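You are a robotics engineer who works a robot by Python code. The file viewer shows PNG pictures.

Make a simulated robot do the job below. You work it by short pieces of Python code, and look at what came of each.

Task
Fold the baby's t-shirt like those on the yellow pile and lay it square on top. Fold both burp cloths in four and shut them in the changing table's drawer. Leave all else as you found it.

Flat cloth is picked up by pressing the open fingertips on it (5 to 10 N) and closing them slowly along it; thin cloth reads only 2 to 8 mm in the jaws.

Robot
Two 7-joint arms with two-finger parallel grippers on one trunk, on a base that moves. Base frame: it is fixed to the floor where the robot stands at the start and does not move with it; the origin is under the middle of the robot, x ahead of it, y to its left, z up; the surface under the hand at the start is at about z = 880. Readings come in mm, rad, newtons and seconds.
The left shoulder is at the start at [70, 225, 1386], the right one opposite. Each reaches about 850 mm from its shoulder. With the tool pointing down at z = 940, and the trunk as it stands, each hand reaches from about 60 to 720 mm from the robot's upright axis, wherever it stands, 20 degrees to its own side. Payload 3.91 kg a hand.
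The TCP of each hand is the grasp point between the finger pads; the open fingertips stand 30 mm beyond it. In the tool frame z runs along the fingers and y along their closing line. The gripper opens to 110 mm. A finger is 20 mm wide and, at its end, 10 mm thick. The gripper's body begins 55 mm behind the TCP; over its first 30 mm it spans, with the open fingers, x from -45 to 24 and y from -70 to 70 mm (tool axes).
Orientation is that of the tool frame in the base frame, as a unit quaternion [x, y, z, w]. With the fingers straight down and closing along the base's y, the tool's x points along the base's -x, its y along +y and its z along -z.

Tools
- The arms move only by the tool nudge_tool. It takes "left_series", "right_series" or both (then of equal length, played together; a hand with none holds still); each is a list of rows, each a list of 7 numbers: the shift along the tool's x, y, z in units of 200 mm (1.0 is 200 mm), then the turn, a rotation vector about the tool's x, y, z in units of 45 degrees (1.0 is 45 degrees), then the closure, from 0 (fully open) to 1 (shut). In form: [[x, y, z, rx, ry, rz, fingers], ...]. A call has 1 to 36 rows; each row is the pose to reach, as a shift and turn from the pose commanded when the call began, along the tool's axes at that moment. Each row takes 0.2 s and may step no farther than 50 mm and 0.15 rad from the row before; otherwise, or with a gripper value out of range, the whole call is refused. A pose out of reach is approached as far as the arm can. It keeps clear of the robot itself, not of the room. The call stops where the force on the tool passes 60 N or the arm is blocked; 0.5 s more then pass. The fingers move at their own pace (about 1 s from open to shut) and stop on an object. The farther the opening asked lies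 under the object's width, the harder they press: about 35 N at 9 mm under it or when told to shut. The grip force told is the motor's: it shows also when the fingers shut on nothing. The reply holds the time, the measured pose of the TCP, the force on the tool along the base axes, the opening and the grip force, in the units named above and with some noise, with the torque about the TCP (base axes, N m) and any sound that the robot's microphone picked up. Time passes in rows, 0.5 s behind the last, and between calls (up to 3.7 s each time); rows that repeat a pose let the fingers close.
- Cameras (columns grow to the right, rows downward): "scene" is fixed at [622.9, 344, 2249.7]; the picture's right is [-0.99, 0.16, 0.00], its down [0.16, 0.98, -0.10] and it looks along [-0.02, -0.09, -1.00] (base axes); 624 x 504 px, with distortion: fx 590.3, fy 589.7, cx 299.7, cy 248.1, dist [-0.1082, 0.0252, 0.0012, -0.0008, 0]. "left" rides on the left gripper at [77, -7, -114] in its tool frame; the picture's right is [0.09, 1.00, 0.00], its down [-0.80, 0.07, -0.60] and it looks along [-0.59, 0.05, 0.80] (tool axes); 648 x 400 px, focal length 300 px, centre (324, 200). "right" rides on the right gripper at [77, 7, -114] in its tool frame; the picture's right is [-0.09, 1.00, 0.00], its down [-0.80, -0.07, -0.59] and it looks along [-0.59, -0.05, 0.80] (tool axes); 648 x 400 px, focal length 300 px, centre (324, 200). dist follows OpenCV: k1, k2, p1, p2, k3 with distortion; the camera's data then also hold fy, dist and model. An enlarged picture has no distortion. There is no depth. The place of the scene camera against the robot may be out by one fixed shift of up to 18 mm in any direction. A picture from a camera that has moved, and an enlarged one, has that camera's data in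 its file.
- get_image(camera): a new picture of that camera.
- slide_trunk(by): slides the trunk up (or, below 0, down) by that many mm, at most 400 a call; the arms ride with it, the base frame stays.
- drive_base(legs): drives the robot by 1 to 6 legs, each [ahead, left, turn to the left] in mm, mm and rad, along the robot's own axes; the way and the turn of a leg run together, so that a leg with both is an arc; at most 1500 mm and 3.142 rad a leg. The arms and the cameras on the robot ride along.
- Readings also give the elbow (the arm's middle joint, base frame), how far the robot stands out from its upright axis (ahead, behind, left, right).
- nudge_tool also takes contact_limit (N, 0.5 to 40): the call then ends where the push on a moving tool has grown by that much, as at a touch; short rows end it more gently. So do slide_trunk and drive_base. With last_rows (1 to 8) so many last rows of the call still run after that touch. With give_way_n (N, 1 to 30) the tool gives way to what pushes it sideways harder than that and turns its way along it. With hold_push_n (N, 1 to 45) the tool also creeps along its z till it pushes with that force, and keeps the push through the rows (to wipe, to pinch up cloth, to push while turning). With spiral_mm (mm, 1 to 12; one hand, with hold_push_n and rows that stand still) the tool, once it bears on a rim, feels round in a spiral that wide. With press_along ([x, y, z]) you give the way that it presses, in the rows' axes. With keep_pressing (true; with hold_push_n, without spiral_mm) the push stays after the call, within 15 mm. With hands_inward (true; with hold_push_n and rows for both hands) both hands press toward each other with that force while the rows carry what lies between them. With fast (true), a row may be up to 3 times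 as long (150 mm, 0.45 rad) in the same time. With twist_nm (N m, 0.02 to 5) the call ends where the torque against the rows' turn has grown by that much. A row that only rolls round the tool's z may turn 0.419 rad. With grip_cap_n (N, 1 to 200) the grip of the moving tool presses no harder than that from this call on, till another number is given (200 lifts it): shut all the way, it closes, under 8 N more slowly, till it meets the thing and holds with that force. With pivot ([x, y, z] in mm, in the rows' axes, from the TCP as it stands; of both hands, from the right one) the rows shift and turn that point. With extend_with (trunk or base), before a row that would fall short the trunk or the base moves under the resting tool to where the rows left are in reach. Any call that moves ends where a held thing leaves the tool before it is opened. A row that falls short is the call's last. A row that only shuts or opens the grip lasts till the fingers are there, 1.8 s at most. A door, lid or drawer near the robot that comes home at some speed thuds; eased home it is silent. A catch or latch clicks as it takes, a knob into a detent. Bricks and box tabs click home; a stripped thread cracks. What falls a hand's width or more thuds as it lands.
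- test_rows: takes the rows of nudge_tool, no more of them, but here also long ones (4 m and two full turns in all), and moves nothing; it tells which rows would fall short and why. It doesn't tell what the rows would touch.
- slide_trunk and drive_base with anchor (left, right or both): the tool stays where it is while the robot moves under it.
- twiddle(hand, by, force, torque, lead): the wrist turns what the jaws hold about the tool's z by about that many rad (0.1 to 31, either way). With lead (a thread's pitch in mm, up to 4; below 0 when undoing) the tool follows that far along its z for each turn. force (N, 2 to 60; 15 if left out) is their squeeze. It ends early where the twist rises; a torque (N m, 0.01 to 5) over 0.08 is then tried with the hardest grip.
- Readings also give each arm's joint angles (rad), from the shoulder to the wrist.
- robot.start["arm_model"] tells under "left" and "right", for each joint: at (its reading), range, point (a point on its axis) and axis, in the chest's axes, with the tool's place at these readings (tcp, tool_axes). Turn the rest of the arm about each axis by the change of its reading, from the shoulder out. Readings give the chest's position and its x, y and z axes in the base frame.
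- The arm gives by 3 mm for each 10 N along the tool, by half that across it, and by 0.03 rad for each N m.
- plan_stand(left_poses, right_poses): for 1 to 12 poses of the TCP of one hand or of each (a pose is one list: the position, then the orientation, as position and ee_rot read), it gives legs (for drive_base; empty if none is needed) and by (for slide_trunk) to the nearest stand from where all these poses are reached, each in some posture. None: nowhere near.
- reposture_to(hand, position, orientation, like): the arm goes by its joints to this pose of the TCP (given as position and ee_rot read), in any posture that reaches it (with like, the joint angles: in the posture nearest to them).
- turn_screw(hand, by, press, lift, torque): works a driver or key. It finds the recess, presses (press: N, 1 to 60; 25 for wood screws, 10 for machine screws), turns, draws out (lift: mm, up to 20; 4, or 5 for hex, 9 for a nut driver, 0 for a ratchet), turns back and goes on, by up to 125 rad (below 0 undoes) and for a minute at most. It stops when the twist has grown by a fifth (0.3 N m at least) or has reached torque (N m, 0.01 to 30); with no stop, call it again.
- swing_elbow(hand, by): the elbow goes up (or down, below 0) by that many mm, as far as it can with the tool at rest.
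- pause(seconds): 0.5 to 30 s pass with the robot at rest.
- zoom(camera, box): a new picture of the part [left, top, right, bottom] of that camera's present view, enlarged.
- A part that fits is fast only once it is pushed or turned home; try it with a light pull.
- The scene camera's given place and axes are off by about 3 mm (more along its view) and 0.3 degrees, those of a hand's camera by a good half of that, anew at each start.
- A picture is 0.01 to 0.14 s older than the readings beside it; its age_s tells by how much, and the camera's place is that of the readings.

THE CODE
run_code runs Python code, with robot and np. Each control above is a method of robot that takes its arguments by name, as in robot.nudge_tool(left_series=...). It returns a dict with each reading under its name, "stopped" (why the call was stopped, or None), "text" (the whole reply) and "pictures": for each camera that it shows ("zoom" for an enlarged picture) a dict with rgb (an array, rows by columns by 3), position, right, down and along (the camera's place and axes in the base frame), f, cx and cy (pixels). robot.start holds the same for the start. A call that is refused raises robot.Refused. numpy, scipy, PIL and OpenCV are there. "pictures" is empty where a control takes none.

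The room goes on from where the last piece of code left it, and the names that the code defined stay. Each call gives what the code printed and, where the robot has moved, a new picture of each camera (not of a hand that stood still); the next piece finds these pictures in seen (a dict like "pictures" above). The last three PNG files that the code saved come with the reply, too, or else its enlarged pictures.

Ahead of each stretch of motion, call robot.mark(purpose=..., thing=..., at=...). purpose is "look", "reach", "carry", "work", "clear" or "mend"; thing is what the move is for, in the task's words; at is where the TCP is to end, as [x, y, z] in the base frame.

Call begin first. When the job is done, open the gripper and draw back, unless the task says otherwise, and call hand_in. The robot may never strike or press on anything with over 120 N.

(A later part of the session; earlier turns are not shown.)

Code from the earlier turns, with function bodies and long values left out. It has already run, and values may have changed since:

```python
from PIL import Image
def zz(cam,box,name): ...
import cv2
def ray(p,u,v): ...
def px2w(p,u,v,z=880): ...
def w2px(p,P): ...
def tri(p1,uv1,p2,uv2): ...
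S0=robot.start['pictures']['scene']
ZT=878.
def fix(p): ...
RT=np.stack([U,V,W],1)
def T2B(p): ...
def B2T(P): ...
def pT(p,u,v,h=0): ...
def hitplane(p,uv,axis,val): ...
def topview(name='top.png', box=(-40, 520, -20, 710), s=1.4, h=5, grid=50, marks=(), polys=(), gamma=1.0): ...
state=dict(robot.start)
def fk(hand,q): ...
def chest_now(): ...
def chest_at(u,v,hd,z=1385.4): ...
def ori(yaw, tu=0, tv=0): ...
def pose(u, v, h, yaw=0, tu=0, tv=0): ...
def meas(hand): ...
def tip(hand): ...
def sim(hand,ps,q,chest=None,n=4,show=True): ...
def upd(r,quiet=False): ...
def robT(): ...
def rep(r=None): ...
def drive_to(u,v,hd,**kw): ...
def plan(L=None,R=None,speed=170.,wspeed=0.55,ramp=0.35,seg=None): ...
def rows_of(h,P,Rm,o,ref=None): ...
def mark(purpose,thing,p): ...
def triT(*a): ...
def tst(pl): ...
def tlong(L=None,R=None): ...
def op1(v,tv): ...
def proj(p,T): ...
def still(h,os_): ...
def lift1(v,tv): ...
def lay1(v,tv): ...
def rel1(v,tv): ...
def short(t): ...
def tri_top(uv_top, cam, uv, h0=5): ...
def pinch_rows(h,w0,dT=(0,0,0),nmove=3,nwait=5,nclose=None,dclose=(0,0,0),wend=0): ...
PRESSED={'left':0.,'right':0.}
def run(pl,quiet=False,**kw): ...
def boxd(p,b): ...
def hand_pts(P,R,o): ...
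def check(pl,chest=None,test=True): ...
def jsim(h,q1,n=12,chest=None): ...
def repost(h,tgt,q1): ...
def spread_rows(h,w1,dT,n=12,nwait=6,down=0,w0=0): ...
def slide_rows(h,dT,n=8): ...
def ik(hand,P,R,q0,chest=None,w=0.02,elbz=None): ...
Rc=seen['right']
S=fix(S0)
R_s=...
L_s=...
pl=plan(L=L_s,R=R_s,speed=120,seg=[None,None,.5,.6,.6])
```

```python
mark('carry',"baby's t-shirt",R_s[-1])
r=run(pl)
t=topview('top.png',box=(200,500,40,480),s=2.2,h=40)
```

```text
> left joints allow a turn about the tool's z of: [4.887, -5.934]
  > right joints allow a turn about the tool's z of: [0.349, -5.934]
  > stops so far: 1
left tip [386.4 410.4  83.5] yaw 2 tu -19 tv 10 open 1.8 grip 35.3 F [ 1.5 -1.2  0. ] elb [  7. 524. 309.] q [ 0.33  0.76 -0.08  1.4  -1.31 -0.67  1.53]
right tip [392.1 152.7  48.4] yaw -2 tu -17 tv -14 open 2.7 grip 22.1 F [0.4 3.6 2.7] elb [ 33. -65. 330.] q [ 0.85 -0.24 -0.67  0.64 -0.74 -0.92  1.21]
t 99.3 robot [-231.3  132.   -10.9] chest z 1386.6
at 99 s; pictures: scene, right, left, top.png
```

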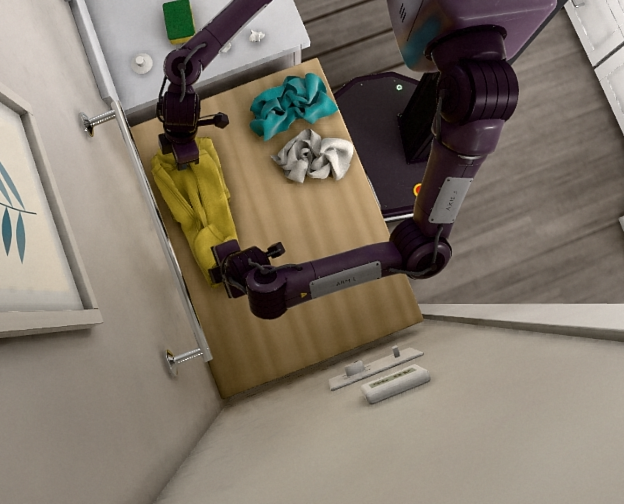

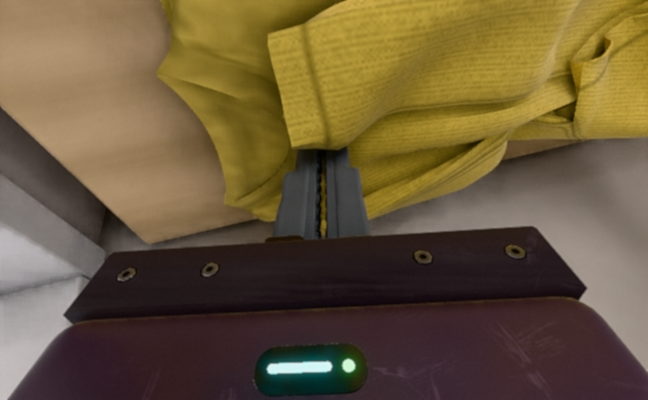

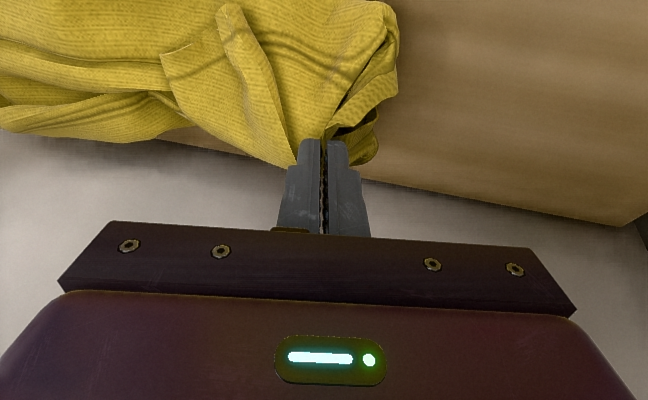

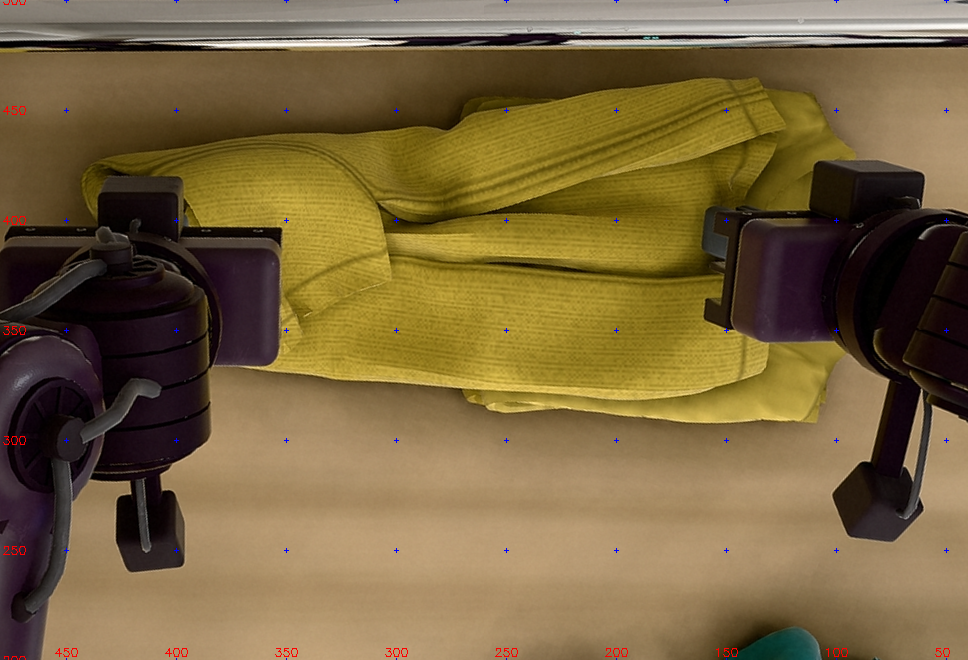

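```python
PRESSED['right']=1.0
R_s=[(391,150,53,0,-16,-13,0),(390,138,52,0,-16,-13,0),(390,131,54,0,-16,-13,30),(380,112,85,0,-18,-13,34),(290,10,140,0,-24,-15,40)]
L_s=[(386,407,84,0,-19,10,0),(386,395,84,0,-19,10,0),(386,392,84,0,-19,10,0),(386,388,86,0,-19,9,0),(386,372,100,0,-19,6,0)]
pl=plan(L=L_s,R=R_s,speed=140,seg=[.25,.4,.7,.4,None],ramp=0.25)
if check(pl):
    mark('clear',"baby's t-shirt",R_s[-1])
    r=run(pl)
    t=topview('top.png',box=(200,500,40,480),s=2.2,h=40)
```

```text
left 16 rows; err [0. 0.] table 145 {'rail': (63, 'j5', 15), 'switch': (60, 'arm', 15)} end elbow [ 43. 552. 367.] q [ 0.6   0.96 -0.62  1.5  -1.21 -0.53  1.87]
right 16 rows; err [0. 0.] table 110 {} end elbow [-102.  -39.  233.] q [ 0.24 -0.28  0.04  1.68 -1.22 -1.5   1.01]
between arms (177, 'hand', 'hand', 1)
every row is in reach
  > left joints allow a turn about the tool's z of: [5.061, -1.396]
  > right joints allow a turn about the tool's z of: [1.222, -5.76]
  > stops so far: 1
left tip [386.1 371.5  99.1] yaw 1 tu -19 tv 6 open 1.8 grip 35.4 F [-0.2 -1.9  0.2] elb [ 26. 524. 322.] q [ 0.44  0.79 -0.28  1.48 -1.34 -0.71  1.74]
right tip [290.2   8.  140.5] yaw -3 tu -24 tv -16 open 39.8 grip 0.1 F [-0.1  1.  -1.7] elb [ -58. -192.  262.] q [ 0.52  0.23 -0.46  1.63 -1.46 -1.01  1.82]
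t 103.1 robot [-231.3  131.9  -10.9] chest z 1385.7
at 103 s; pictures: scene, right, left, top.png
```

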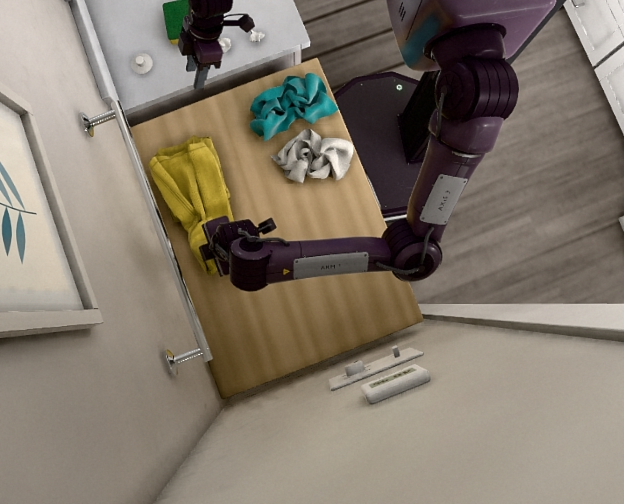

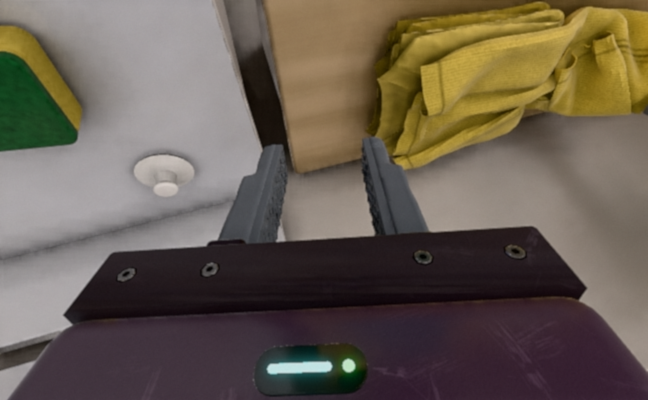

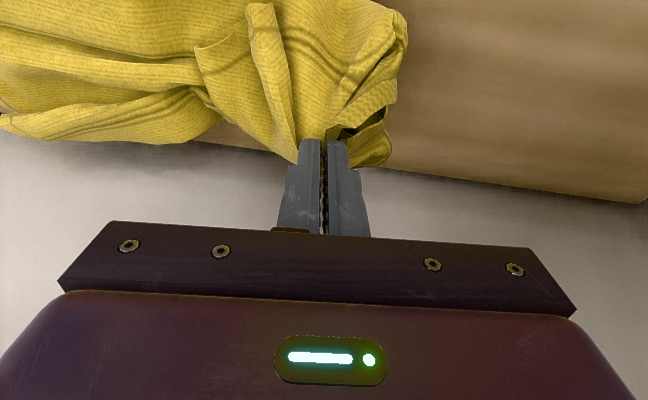

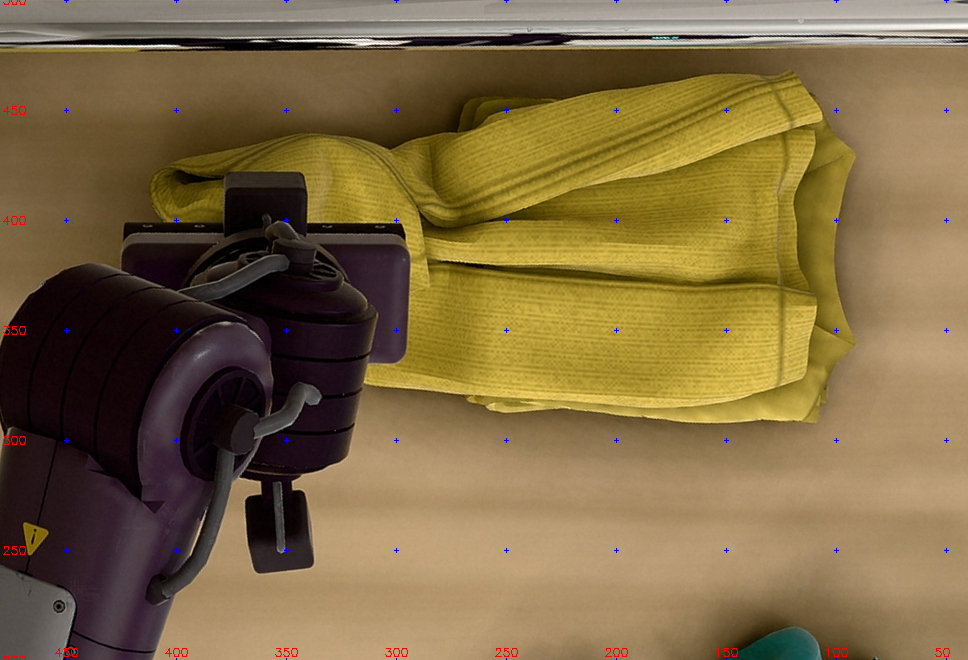

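```python
L_s=[(386,305,146,0,-20,-4,0),(386,215,140,0,-20,-20,0)]
R_s=[(225,5,138,0,-28,-14,40),(165,5,130,0,-32,-12,40)]
L_e=[(386,160,102,0,-20,-30,0),(386,134,74,0,-20,-35,0),(380,100,90,0,-20,-35,30),(330,130,160,0,-25,-20,30)]
print(short(tlong(L=L_s+L_e,R=R_s+[R_s[-1]]*4)))
pl=plan(L=L_s,R=R_s,speed=90)
if check(pl):
    mark('work',"baby's t-shirt",(386,134,74,0,-20,-35))
    r=run(pl)
    t=topview('top.png',box=(200,500,40,480),s=2.2,h=60)
```

```text
left hand would fall short: row 4, 5 (row 4: the arm would meet the robot's body; short by 9.0 mm and 0.017 rad
left 12 rows; err [0. 0.] table 170 {'rail': (52, 'wrist', 4), 'switch': (57, 'arm', 2)} end elbow [180. 330. 556.] q [ 1.78  0.21 -2.29  1.37 -1.21 -0.09  2.92]
right 12 rows; err [0. 0.] table 189 {} end elbow [-119. -327.  325.] q [ 0.56  0.8  -1.04  2.21 -0.95 -0.95  2.06]
between arms (151, 'hand', 'hand', 11)
every row is in reach
  > left joints allow a turn about the tool's z of: [5.934, -0.175]
  > right joints allow a turn about the tool's z of: [3.316, -5.934]
  > stops so far: 1
left tip [385.1 215.1 140.7] yaw -4 tu -21 tv -21 open 1.8 grip 35.0 F [ 1.6  0.8 -2.1] elb [178. 367. 492.] q [ 1.53  0.35 -1.85  1.3  -1.47 -0.42  2.77]
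right tip [165.    5.  130.9] yaw -4 tu -32 tv -13 open 39.8 grip 0.0 F [ 0.   1.5 -1.4] elb [-160. -294.  281.] q [ 0.28  0.68 -0.74  2.21 -1.03 -1.03  1.89]
t 106.7 robot [-231.3  132.   -10.9] chest z 1386.4
at 107 s; pictures: scene, right, left, top.png
```

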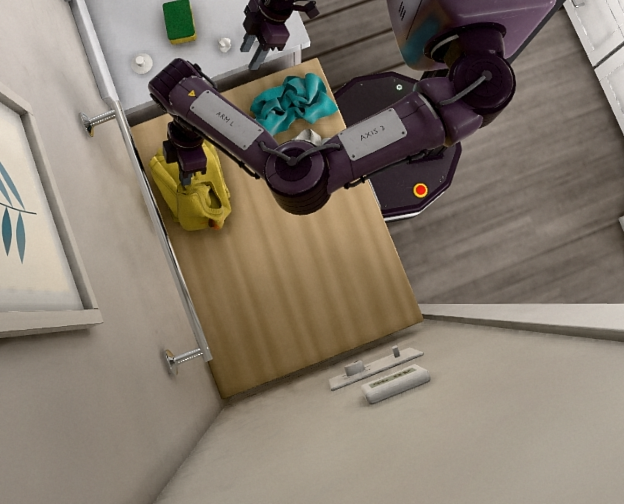

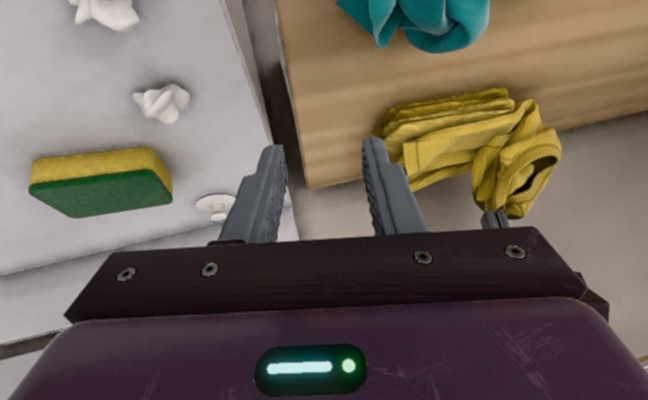

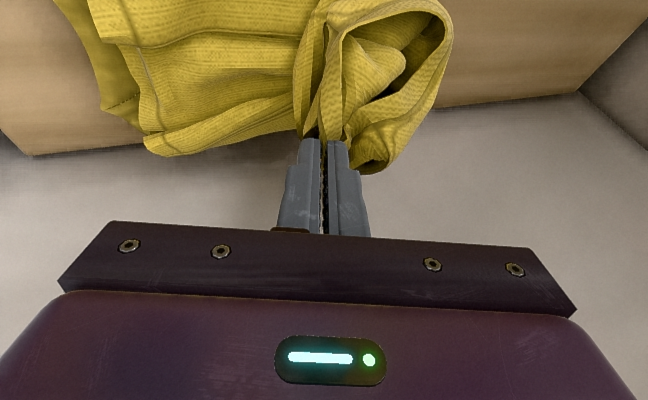

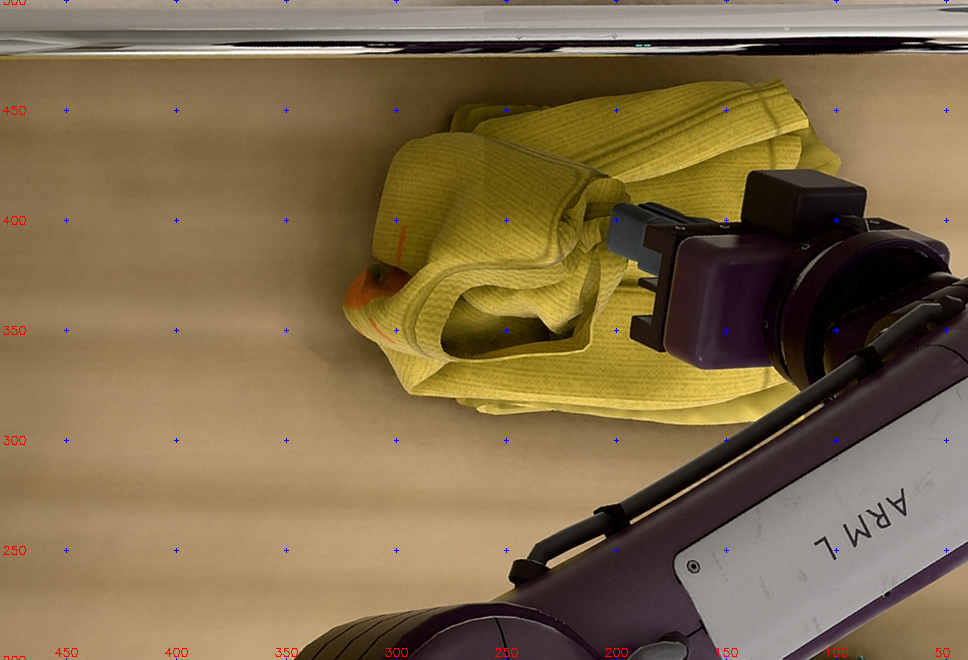

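```python
for yaw in (0,-12):
  for tv_,tu_ in ((-35,-20),(-28,-20),(-22,-20),(-30,-28)):
    L_e=[(386,165,108,yaw/2,(tu_-20)/2,(tv_-21)/2,0),(386,128,74,yaw,tu_,tv_,0),(382,96,84,yaw,tu_,tv_,30),(340,120,160,yaw,tu_-5,-20,30)]
    print(yaw,tv_,tu_,short(tst(plan(L=L_e,speed=80))))
```

```text
0 -35 -20 left hand would fall short: row 8 (row 8: the arm would meet the robot's body; short by 9.0 mm and 0.017 rad
0 -28 -20 every row is in reach
0 -22 -20 every row is in reach
0 -30 -28 every row is in reach
-12 -35 -20 left hand would fall short: row 8 (row 8: the arm would meet the robot's body; short by 9.0 mm and 0.035 rad
-12 -28 -20 every row is in reach
-12 -22 -20 every row is in reach
-12 -30 -28 every row is in reach
at 107 s; pictures: scene
```

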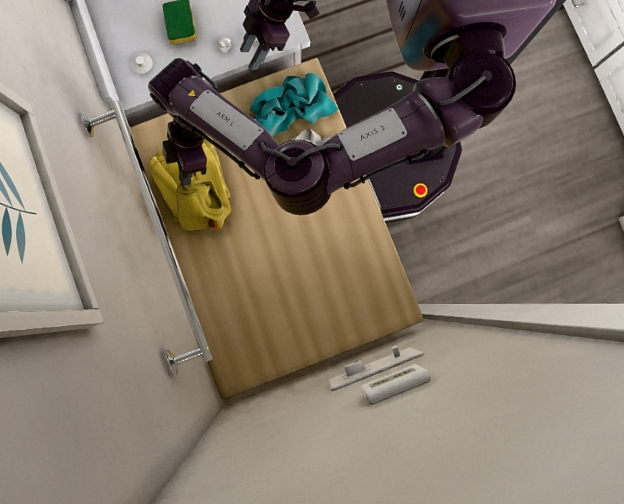

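```python
L_e=[(386,163,112,0,-20,-25,0),(386,126,76,0,-20,-28,0)]
pl=plan(L=L_e,speed=70)
if check(pl):
    mark('work',"baby's t-shirt",L_e[-1])
    r=run(pl)
    t=topview('top.png',box=(260,500,40,360),s=3,h=60)
    a=zz('right',[360,60,580,220],'a.png')
```

```text
left 10 rows; err [0. 0.] table 112 {'rail': (57, 'wrist', 0)} end elbow [138. 183. 470.] q [ 1.5  -0.31 -2.54  0.72 -1.24  0.17  2.91]
between arms (94, 'j5', 'hand', 9)
every row is in reach
  > left joints allow a turn about the tool's z of: [5.934, -0.349]
  > stops so far: 1
left tip [386.6 125.5  77. ] yaw -5 tu -22 tv -29 open 1.8 grip 34.9 F [ 0.3  0.3 -0.6] elb [142. 208. 443.] q [ 1.38 -0.21 -2.09  0.6  -1.4  -0.27  2.68]
right tip [164.5   5.1 130.8] yaw -4 tu -32 tv -13 open 39.8 grip 0.0 F [ 0.3  1.2 -0.9] elb [-160. -294.  281.] q [ 0.28  0.68 -0.75  2.2  -1.03 -1.03  1.89]
t 110.2 robot [-231.3  132.   -10.9] chest z 1387.0
{'position': array([ 502. , -235.2, 1088.8]), 'right': array([-0.17,  0.95,  0.25]), 'down': array([ 0.41, -0.16,  0.9 ]), 'along': array([ 0.89,  0.25, -0.37]), 'f': 749.2, 'cx': -41.0, 'cy': 350.0, 'age_s': 0.095} (400, 648, 3)
at 110 s; pictures: scene, left, top.png, a.png
```

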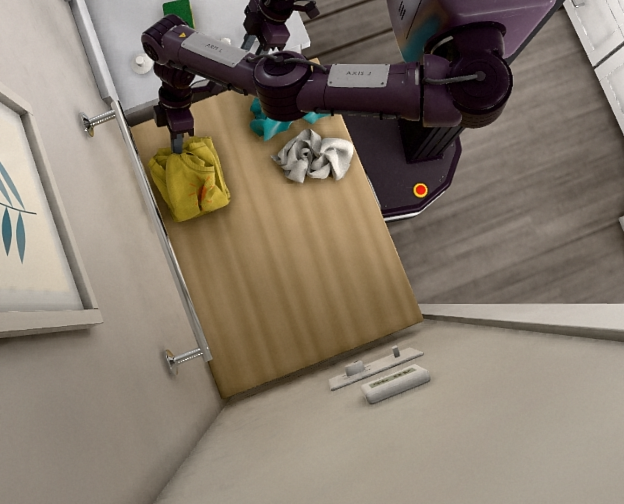

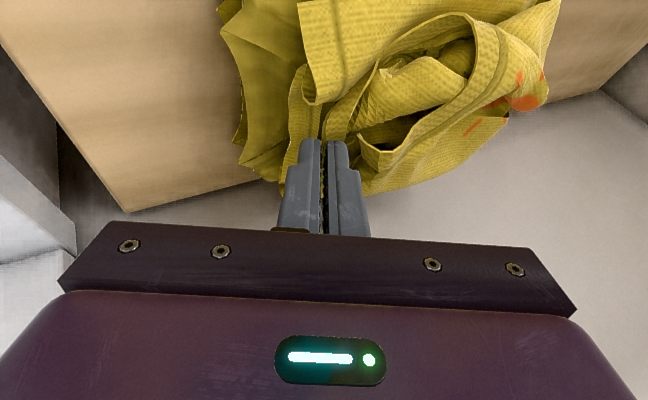

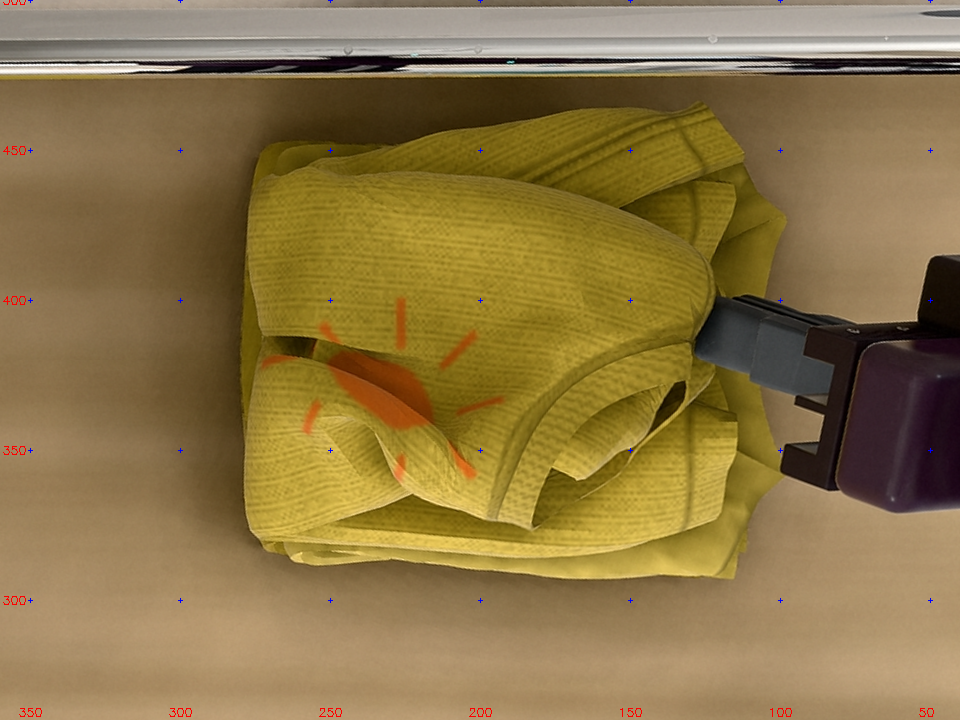

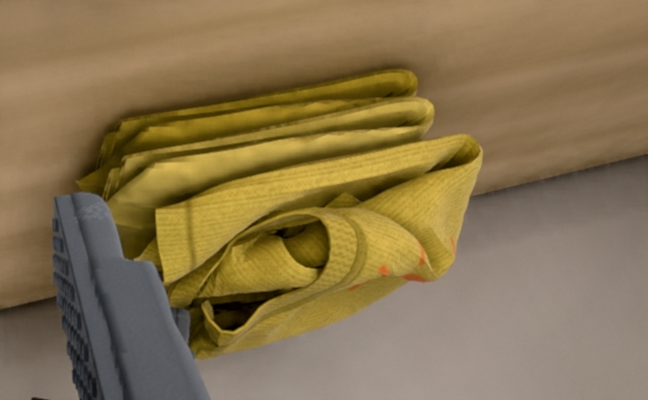

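```python
a=zz('left',[270,0,570,210],'a.png')
b=zz('scene',[150,135,235,225],'b.png')
c=zz('right',[410,120,550,210],'c.png')
```

```text
{'position': array([ 726.5, -118. , 1044.6]), 'right': array([-0.34,  0.84,  0.43]), 'down': array([ 0.6 , -0.16,  0.79]), 'along': array([ 0.73,  0.52, -0.44]), 'f': 570.8, 'cx': 141.1, 'cy': 381.0, 'age_s': 0.079} (400, 648, 3)
{'position': array([ 622.9,  344. , 2249.7]), 'right': array([-0.99,  0.16,  0.  ]), 'down': array([ 0.16,  0.98, -0.1 ]), 'along': array([-0.02, -0.09, -1.  ]), 'f': 3248.9, 'cx': 906.5, 'cy': 630.3, 'age_s': 0.098} (503, 624, 3)
{'position': array([ 502. , -235.2, 1088.8]), 'right': array([-0.17,  0.95,  0.25]), 'down': array([ 0.41, -0.16,  0.9 ]), 'along': array([ 0.89,  0.25, -0.37]), 'f': 1331.9, 'cx': -369.3, 'cy': 355.6, 'age_s': 0.095} (400, 648, 3)
at 110 s; pictures: a.png, b.png, c.png
```

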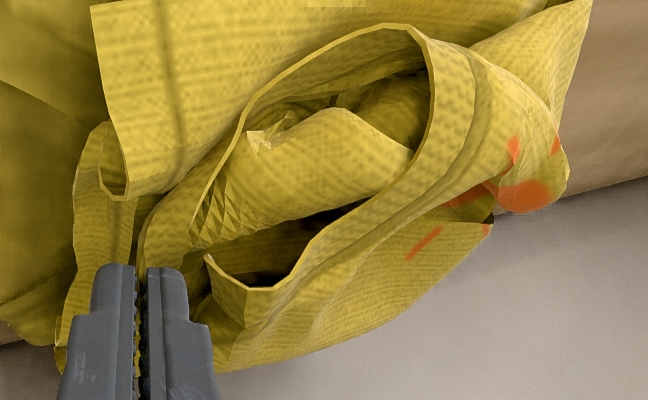

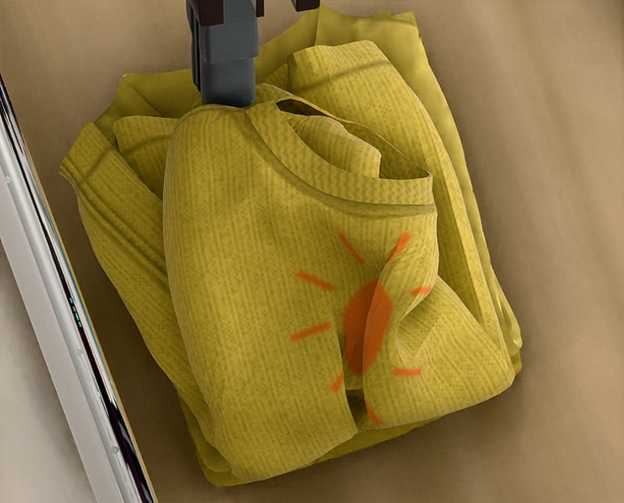

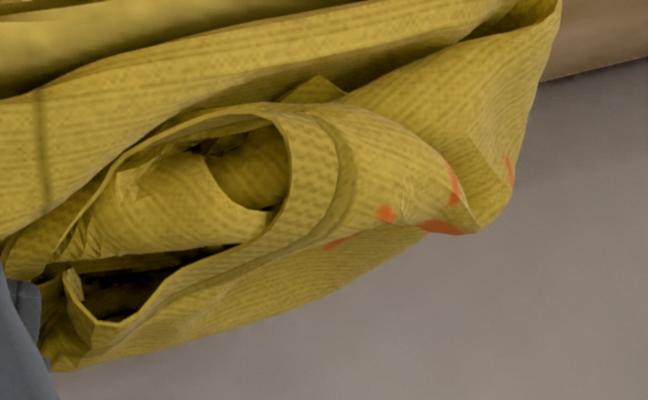

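```python
L_e=[(384,118,70,0,-20,-28,0),(384,113,73,0,-20,-28,26),(381,90,82,0,-21,-26,28),(345,105,150,0,-27,-16,30),(270,210,170,0,-34,-4,30)]
pl=plan(L=L_e,speed=120,seg=[.3,.6,.4,None,None],ramp=.25)
if check(pl):
    mark('clear',"baby's t-shirt",L_e[-1])
    r=run(pl)
    t=topview('top.png',box=(260,500,40,360),s=3,h=60)
    a=zz('right',[360,60,580,220],'a.png')
```

```text
left 17 rows; err [10.4  5.1] table 106 {} end elbow [129. 495. 446.] q [ 1.28  0.81 -1.55  2.1  -1.45 -0.86  2.98]
between arms (46, 'hand', 'hand', 11)
left hand would fall short: row 11, 12, 13, 14, 15, 16, 17 (row 11: joint 5, 7 at its end (1 is at the shoulder); short by 11.0 mm and 0.035 rad
at 110 s; pictures: scene
```

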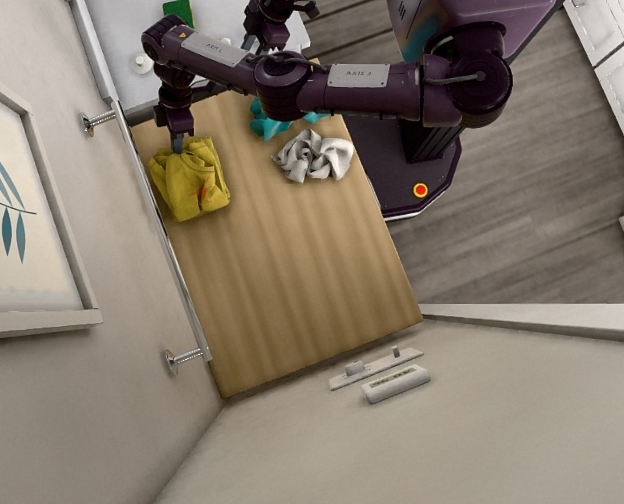

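```python
for y1,y2,tu1,tu2 in [(-15,-30,-35,-45),(-25,-45,-30,-38),(-10,-15,-40,-52)]:
    L_e=[(384,118,70,0,-20,-28,0),(384,113,73,0,-20,-28,26),(381,92,82,0,-22,-26,28),(365,120,145,y1,tu1,-16,30),(300,270,160,y2,tu2,0,30)]
    pl=plan(L=L_e,speed=130,seg=[.3,.6,.4,None,None],ramp=.25); check(pl)
```

```text
left 18 rows; err [0. 0.] table 106 {} end elbow [126. 498. 578.] q [ 1.96  0.79 -2.55  2.2  -0.66 -0.92  2.35]
between arms (70, 'hand', 'hand', 9)
every row is in reach
left 18 rows; err [0. 0.] table 106 {} end elbow [125. 492. 594.] q [ 2.03  0.77 -2.55  2.17 -0.73 -0.71  2.15]
between arms (79, 'hand', 'hand', 8)
every row is in reach
left 18 rows; err [0.2 0.1] table 106 {} end elbow [118. 518. 550.] q [ 1.86  0.88 -2.55  2.22 -0.41 -1.12  2.34]
between arms (61, 'wrist', 'hand', 9)
every row is in reach
at 110 s; pictures: scene
```

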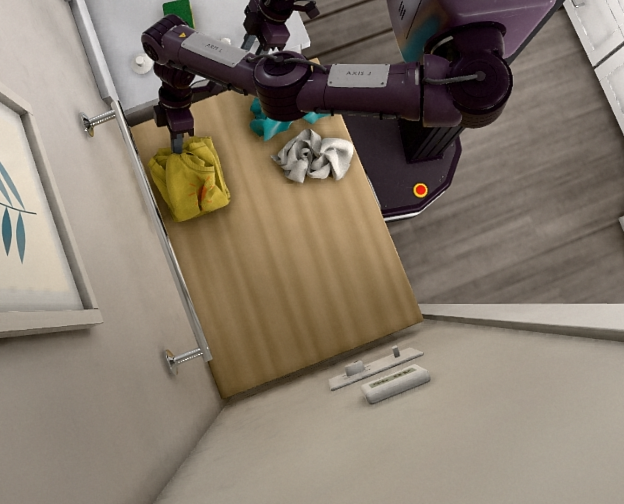

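```python
L_e=[(384,118,70,0,-20,-28,0),(384,113,73,0,-20,-28,26),(381,92,82,0,-22,-26,28),(360,105,150,-18,-33,-18,30)]
pl=plan(L=L_e,speed=130,seg=[.3,.6,.4,None],ramp=.25)
if check(pl):
    mark('clear',"baby's t-shirt",L_e[-1])
    r=run(pl)
    t=topview('top.png',box=(260,500,40,360),s=3,h=60)
    a=zz('right',[360,60,580,220],'a.png')
```

```text
left 11 rows; err [0. 0.] table 106 {} end elbow [158. 231. 570.] q [ 1.83 -0.12 -2.37  1.4  -1.18 -0.15  2.97]
between arms (63, 'hand', 'hand', 9)
every row is in reach
  > left joints allow a turn about the tool's z of: [6.109, -0.175]
  > stops so far: 1
left tip [359.5 106.3 149.9] yaw -24 tu -34 tv -20 open 30.0 grip 0.1 F [ 1.8 -0.6  0.4] elb [173. 275. 522.] q [ 1.65  0.03 -2.07  1.35 -1.39 -0.4   2.83]
right tip [164.9   5.  130.6] yaw -4 tu -32 tv -13 open 39.8 grip 0.0 F [ 0.9  1.  -1.8] elb [-160. -293.  280.] q [ 0.28  0.68 -0.75  2.2  -1.04 -1.03  1.89]
t 113.0 robot [-231.3  132.   -10.9] chest z 1386.1
{'position': array([ 502.4, -235.2, 1088.6]), 'right': array([-0.17,  0.95,  0.25]), 'down': array([ 0.41, -0.16,  0.9 ]), 'along': array([ 0.89,  0.25, -0.37]), 'f': 749.2, 'cx': -41.0, 'cy': 350.0, 'age_s': 0.106} (400, 648, 3)
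at 113 s; pictures: scene, left, top.png, a.png
```

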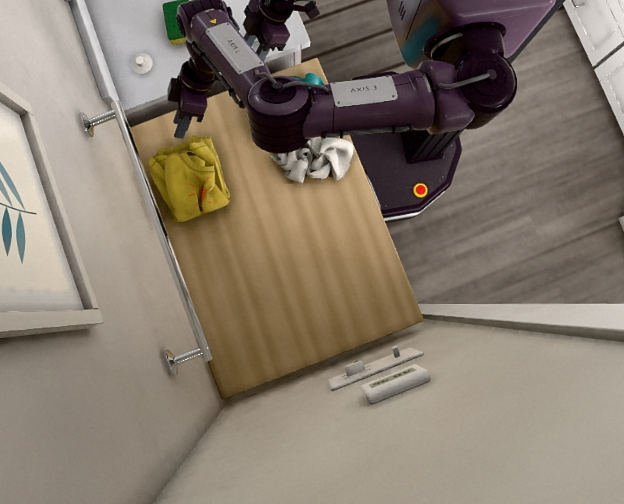

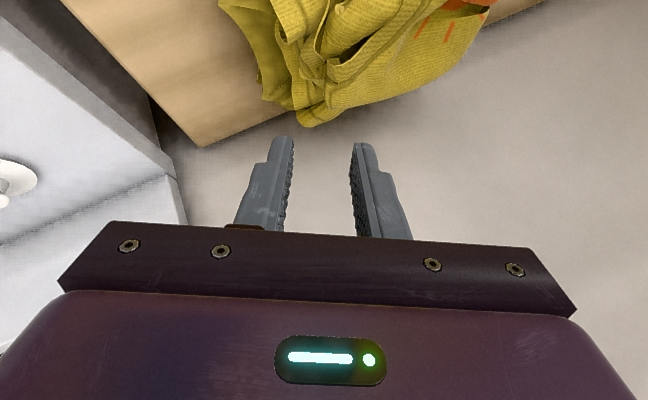

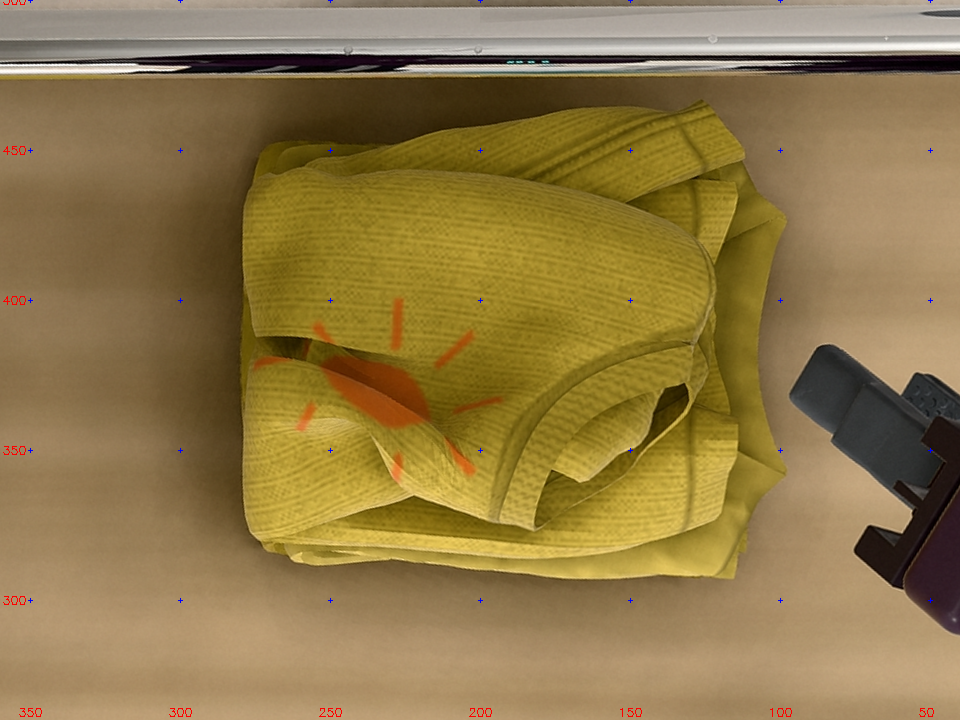

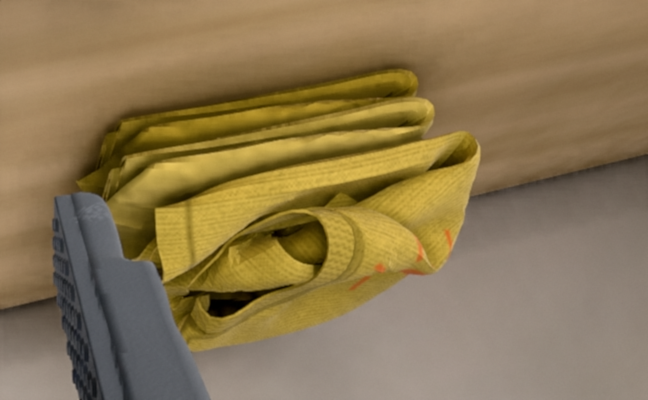

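```python
S=fix(seen['scene'])
sb=fix(zz('scene',[165,135,230,205],'b.png'))
lz=zz('left',[250,0,500,140],'a.png')
rz=zz('right',[410,120,550,210],'c.png')
```

```text
{'position': array([ 622.9,  344. , 2249.7]), 'right': array([-0.99,  0.16,  0.  ]), 'down': array([ 0.16,  0.98, -0.1 ]), 'along': array([-0.02, -0.09, -1.  ]), 'f': 4173.7, 'cx': 1039.4, 'cy': 808.6, 'age_s': 0.075} (503, 624, 3)
{'position': array([ 672.6, -100.5, 1106.6]), 'right': array([-0.08,  0.91,  0.4 ]), 'down': array([ 0.43, -0.33,  0.84]), 'along': array([ 0.9 ,  0.24, -0.37]), 'f': 776.8, 'cx': 191.8, 'cy': 518.4, 'age_s': 0.09} (400, 648, 3)
{'position': array([ 502.4, -235.2, 1088.6]), 'right': array([-0.17,  0.95,  0.25]), 'down': array([ 0.41, -0.16,  0.9 ]), 'along': array([ 0.89,  0.25, -0.37]), 'f': 1331.9, 'cx': -369.3, 'cy': 355.6, 'age_s': 0.106} (400, 648, 3)
at 113 s; pictures: b.png, a.png, c.png
```

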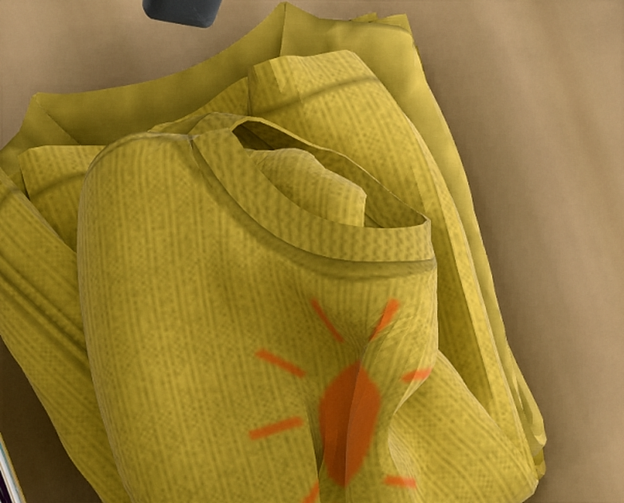

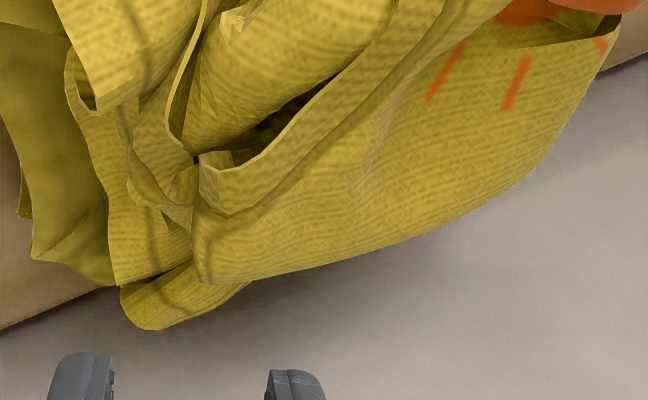

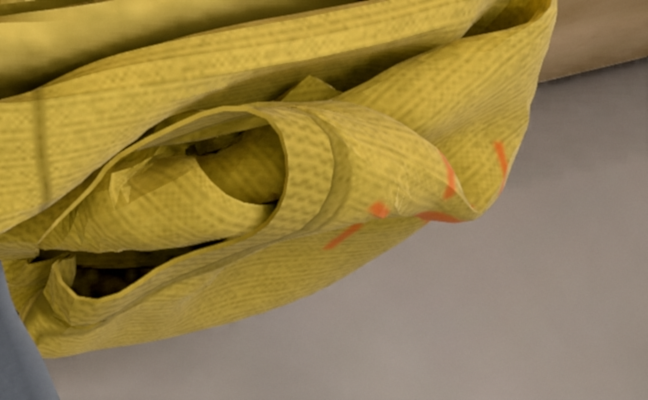

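```python
def epi(sp,uvs,cam,name,hs=range(30,131,10),scale=2):
    im=np.array(Image.fromarray(cam['rgb']).resize((cam['rgb'].shape[1]*scale,cam['rgb'].shape[0]*scale),Image.LANCZOS)).copy()
    cols=[(255,0,0),(0,0,255),(0,160,0),(255,0,255),(0,200,200),(255,255,255),(0,0,0),(255,128,0)]
    for k,uv in enumerate(uvs):
        print(k,cols[k%8],[tuple(pT(sp,*uv,h)[:2].round()) for h in (60,100)])
        for h in hs:
            x,y=w2px(cam,px2w(sp,*uv,ZT+h))[0]*scale
            cv2.circle(im,(int(x),int(y)),3,cols[k%8],-1); cv2.putText(im,str(h),(int(x)+4,int(y)+4),0,.4,cols[k%8],1)
    Image.fromarray(im).save(name)
print(triT(sb,(385,318),rz,(379,210)),triT(sb,(328,320),rz,(345,237)))
epi(sb,[(431,222),(365,228),(290,200),(232,128),(330,150),(110,150),(250,118)],rz,'a.png')
epi(sb,[(431,222),(365,228),(290,200),(232,128),(330,150),(110,150),(250,118)],lz,'b.png')
```

```text
(array([344.2, 215.8,  94. ]), np.float64(1.7)) (array([359.8, 211.9,  94.5]), np.float64(5.5))
0 (255, 0, 0) [(np.float64(323.0), np.float64(182.0)), (np.float64(321.0), np.float64(193.0))]
1 (0, 0, 255) [(np.float64(343.0), np.float64(177.0)), (np.float64(340.0), np.float64(188.0))]
2 (0, 160, 0) [(np.float64(362.0), np.float64(159.0)), (np.float64(359.0), np.float64(171.0))]
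3 (255, 0, 255) [(np.float64(372.0), np.float64(131.0)), (np.float64(368.0), np.float64(143.0))]
4 (0, 200, 200) [(np.float64(345.0), np.float64(149.0)), (np.float64(342.0), np.float64(161.0))]
5 (255, 255, 255) [(np.float64(411.0), np.float64(124.0)), (np.float64(406.0), np.float64(136.0))]
6 (0, 0, 0) [(np.float64(365.0), np.float64(130.0)), (np.float64(362.0), np.float64(142.0))]
0 (255, 0, 0) [(np.float64(323.0), np.float64(182.0)), (np.float64(321.0), np.float64(193.0))]
1 (0, 0, 255) [(np.float64(343.0), np.float64(177.0)), (np.float64(340.0), np.float64(188.0))]
2 (0, 160, 0) [(np.float64(362.0), np.float64(159.0)), (np.float64(359.0), np.float64(171.0))]
3 (255, 0, 255) [(np.float64(372.0), np.float64(131.0)), (np.float64(368.0), np.float64(143.0))]
4 (0, 200, 200) [(np.float64(345.0), np.float64(149.0)), (np.float64(342.0), np.float64(161.0))]
5 (255, 255, 255) [(np.float64(411.0), np.float64(124.0)), (np.float64(406.0), np.float64(136.0))]
6 (0, 0, 0) [(np.float64(365.0), np.float64(130.0)), (np.float64(362.0), np.float64(142.0))]
at 113 s; pictures: a.png, b.png
```

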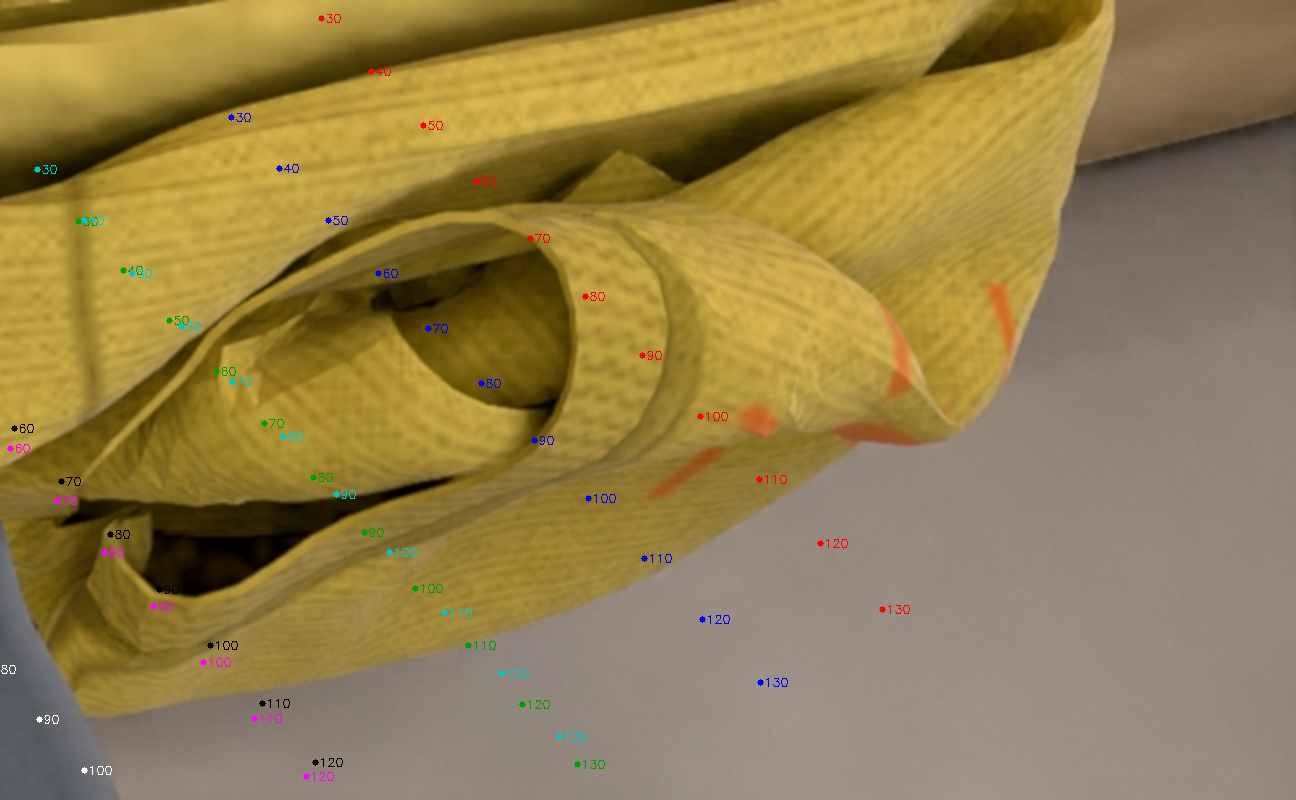

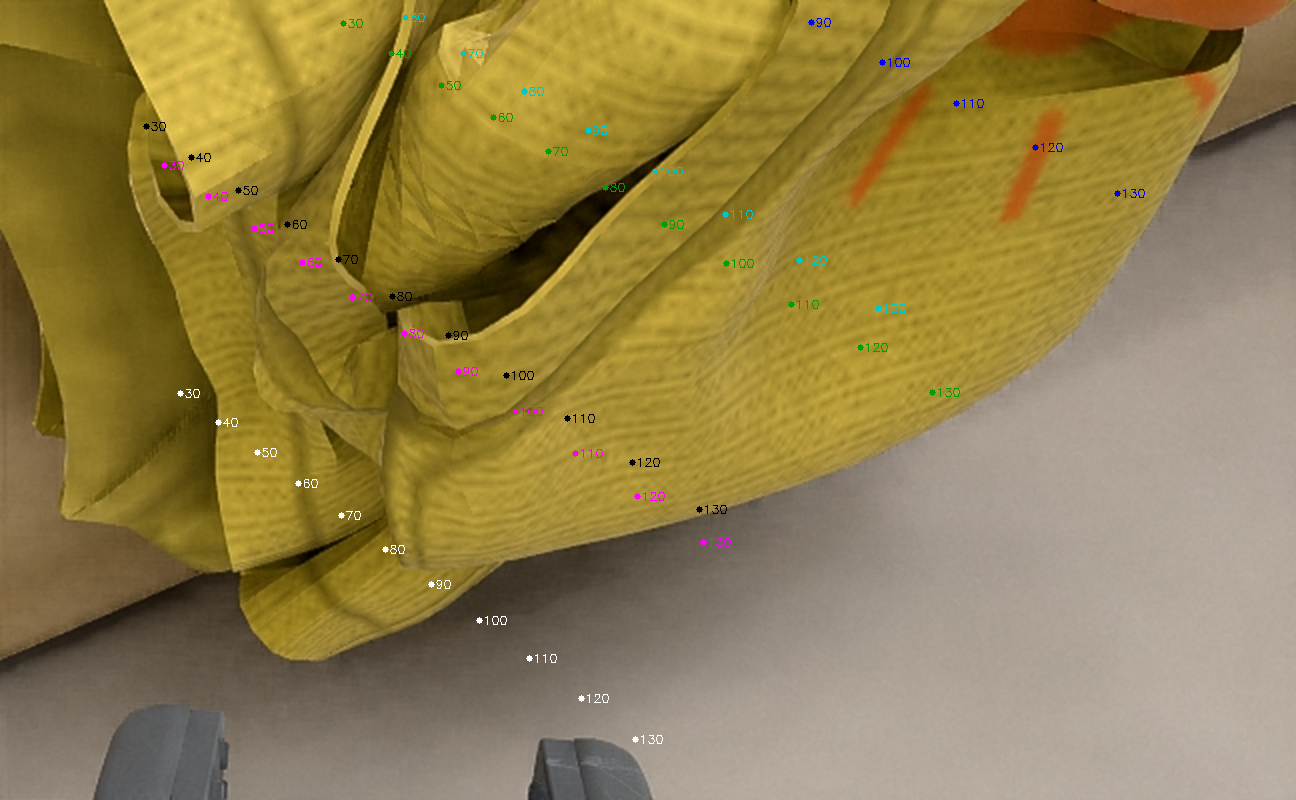

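```python
tgtL=(235,275,135,-10,-42,14)
for q0 in ([-0.3,0.1,0,2.0,0.3,-1.0,-0.3],[-0.2,0.5,-0.3,2.0,-0.3,-0.9,0.6]):
    q1,e,e2,pts=ik('left',*pose(*tgtL),q0); print(q1,round(e),round(e2),pts[3:6].round())
    jsim('left',q1,8)
oF=(-35,-29,-41)
z_=RT.T@ori(*oF)[:,2]; print(z_)
Fg=np.array([412,143,69.])
R_s=[(290,50,135,-20,-32,-28,38),(*(Fg-45*z_),*oF,36),(*Fg,*oF,36),(*Fg,*oF,0),(435,135,80,*oF,0),(457,122,62,*oF,0)]
print(short(tlong(R=R_s)))
sim('right',[x[:6] for x in R_s],state['right_joint angles'])
```

```text
[-0.52 -0.22  0.3   2.33 -0.59 -0.98  0.26] 0 0 [[-257.  302.  244.]
 [  22.  354.  279.]
 [  89.  323.  292.]]
0.00 tip [357. 105. 151.] elb [176. 271. 521.] clear 129
0.12 tip [201. -36.  96.] elb [167. 261. 446.] clear 123
0.25 tip [  69. -147.  138.] elb [140. 256. 375.] clear 153
0.38 tip [  15. -214.  236.] elb [ 97. 257. 313.] clear 215
0.50 tip [  52. -227.  329.] elb [ 40. 261. 263.] clear 269
0.62 tip [ 147. -178.  364.] elb [-28. 269. 229.] clear 240
0.75 tip [243. -69. 321.] elb [-103.  280.  213.] clear 182
0.88 tip [282.  90. 227.] elb [-181.  291.  218.] clear 175
1.00 tip [235. 275. 135.] elb [-257.  302.  244.] clear 250
[-0.59  0.47  0.09  2.33 -0.41 -0.87  0.83] 0 0 [[-221.  496.  276.]
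 [  39.  379.  296.]
 [  89.  324.  292.]]
0.00 tip [357. 105. 151.] elb [176. 271. 521.] clear 129
0.12 tip [225.   3.  80.] elb [172. 287. 443.] clear 108
0.25 tip [123. -80.  86.] elb [148. 308. 370.] clear 111
0.38 tip [  85. -129.  132.] elb [106. 333. 307.] clear 123
0.50 tip [ 107. -132.  173.] elb [ 49. 363. 259.] clear 142
0.62 tip [162. -84. 186.] elb [-19. 396. 231.] clear 151
0.75 tip [215.  11. 169.] elb [-90. 430. 225.] clear 189
0.88 tip [241. 139. 143.] elb [-160.  464.  240.] clear 171
1.00 tip [235. 275. 135.] elb [-221.  496.  276.] clear 161
[ 0.44  0.63 -0.64]
right hand would fall short: row 1, 2, 3, 4, 5, 6 (row 1: the arm would meet the other arm; short by 14.0 mm and 0.052 rad
right [290.  50. 135. -20. -32. -28.] q [ 0.42  0.4  -0.63  1.74 -0.96 -0.71  1.95] err 0 0 elb [ -96. -235.  258.] j5 [ 157. -117.  318.] wr [178. -48. 297.]
right [392.03 114.77  97.79 -35.   -29.   -41.  ] q [ 0.64  0.08 -0.59  1.05 -0.87 -0.42  1.89] err 0 0 elb [ -16. -154.  277.] j5 [261. -87. 260.] wr [294. -23. 239.]
right [412. 143.  69. -35. -29. -41.] q [ 0.72 -0.03 -0.63  0.79 -0.77 -0.34  1.79] err 0 0 elb [   7. -124.  294.] j5 [279. -55. 236.] wr [314.   5. 210.]
right [412. 143.  69. -35. -29. -41.] q [ 0.72 -0.03 -0.63  0.79 -0.77 -0.34  1.79] err 0 0 elb [   7. -124.  294.] j5 [279. -55. 236.] wr [314.   5. 210.]
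right [435. 135.  80. -35. -29. -41.] q [ 0.83 -0.07 -0.62  0.64 -0.79 -0.3   1.76] err 0 0 elb [  29. -117.  317.] j5 [301. -62. 250.] wr [337.  -3. 221.]
right [457. 122.  62. -35. -29. -41.] q [ 1.09 -0.2  -1.12  0.16 -0.69  0.22  2.02] err 0 0 elb [ 68. -80. 379.] j5 [326. -50. 261.] wr [359. -16. 203.]
at 113 s; pictures: scene
```

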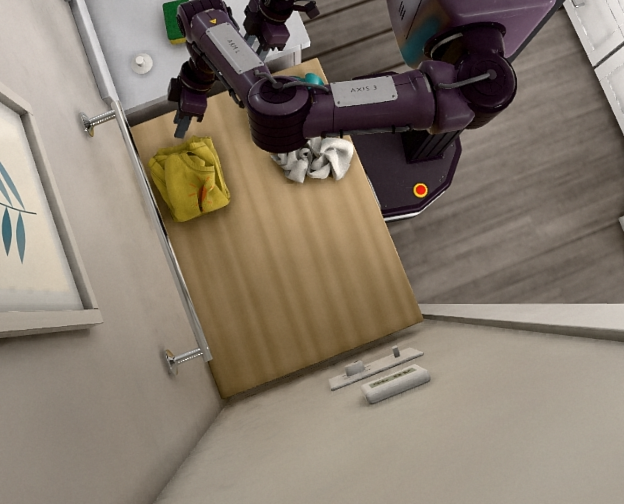

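```python
for ends in [((350,215,160,-20,-30,-2,30),(290,300,150,-15,-33,20,30),(262,290,130,-15,-36,24,30)),
             ((350,215,160,-25,-36,0,30),(290,300,150,-25,-38,22,30),(262,280,130,-25,-40,26,30))]:
    L_s=list(ends)
    R_s=[(200,15,135,-8,-32,-18,38),(320,70,135,-25,-31,-32,36),(*(Fg-45*z_),*oF,36)]
    pl=plan(L=L_s,R=R_s,speed=150); check(pl)
```

```text
left 13 rows; err [0. 0.] table 163 {'wallL': (11, 'arm', 10), 'switch': (57, 'arm', 7), 'hygro': (57, 'arm', 7)} end elbow [-19. 620. 503.] q [ 1.82  1.48 -2.55  2.21 -0.11 -0.41  1.76]
right 13 rows; err [0. 0.] table 108 {} end elbow [ -15. -155.  278.] q [ 0.65  0.08 -0.6   1.05 -0.87 -0.41  1.9 ]
between arms (72, 'hand', 'hand', 0)
every row is in reach
left 13 rows; err [0. 0.] table 148 {'wallL': (10, 'arm', 10), 'switch': (52, 'arm', 7), 'hygro': (55, 'arm', 6)} end elbow [-12. 617. 500.] q [ 1.72  1.45 -2.55  2.21  0.08 -0.43  1.49]
right 13 rows; err [0. 0.] table 108 {} end elbow [ -15. -155.  278.] q [ 0.65  0.08 -0.6   1.05 -0.87 -0.41  1.9 ]
between arms (72, 'hand', 'hand', 0)
every row is in reach
at 113 s; pictures: scene
```

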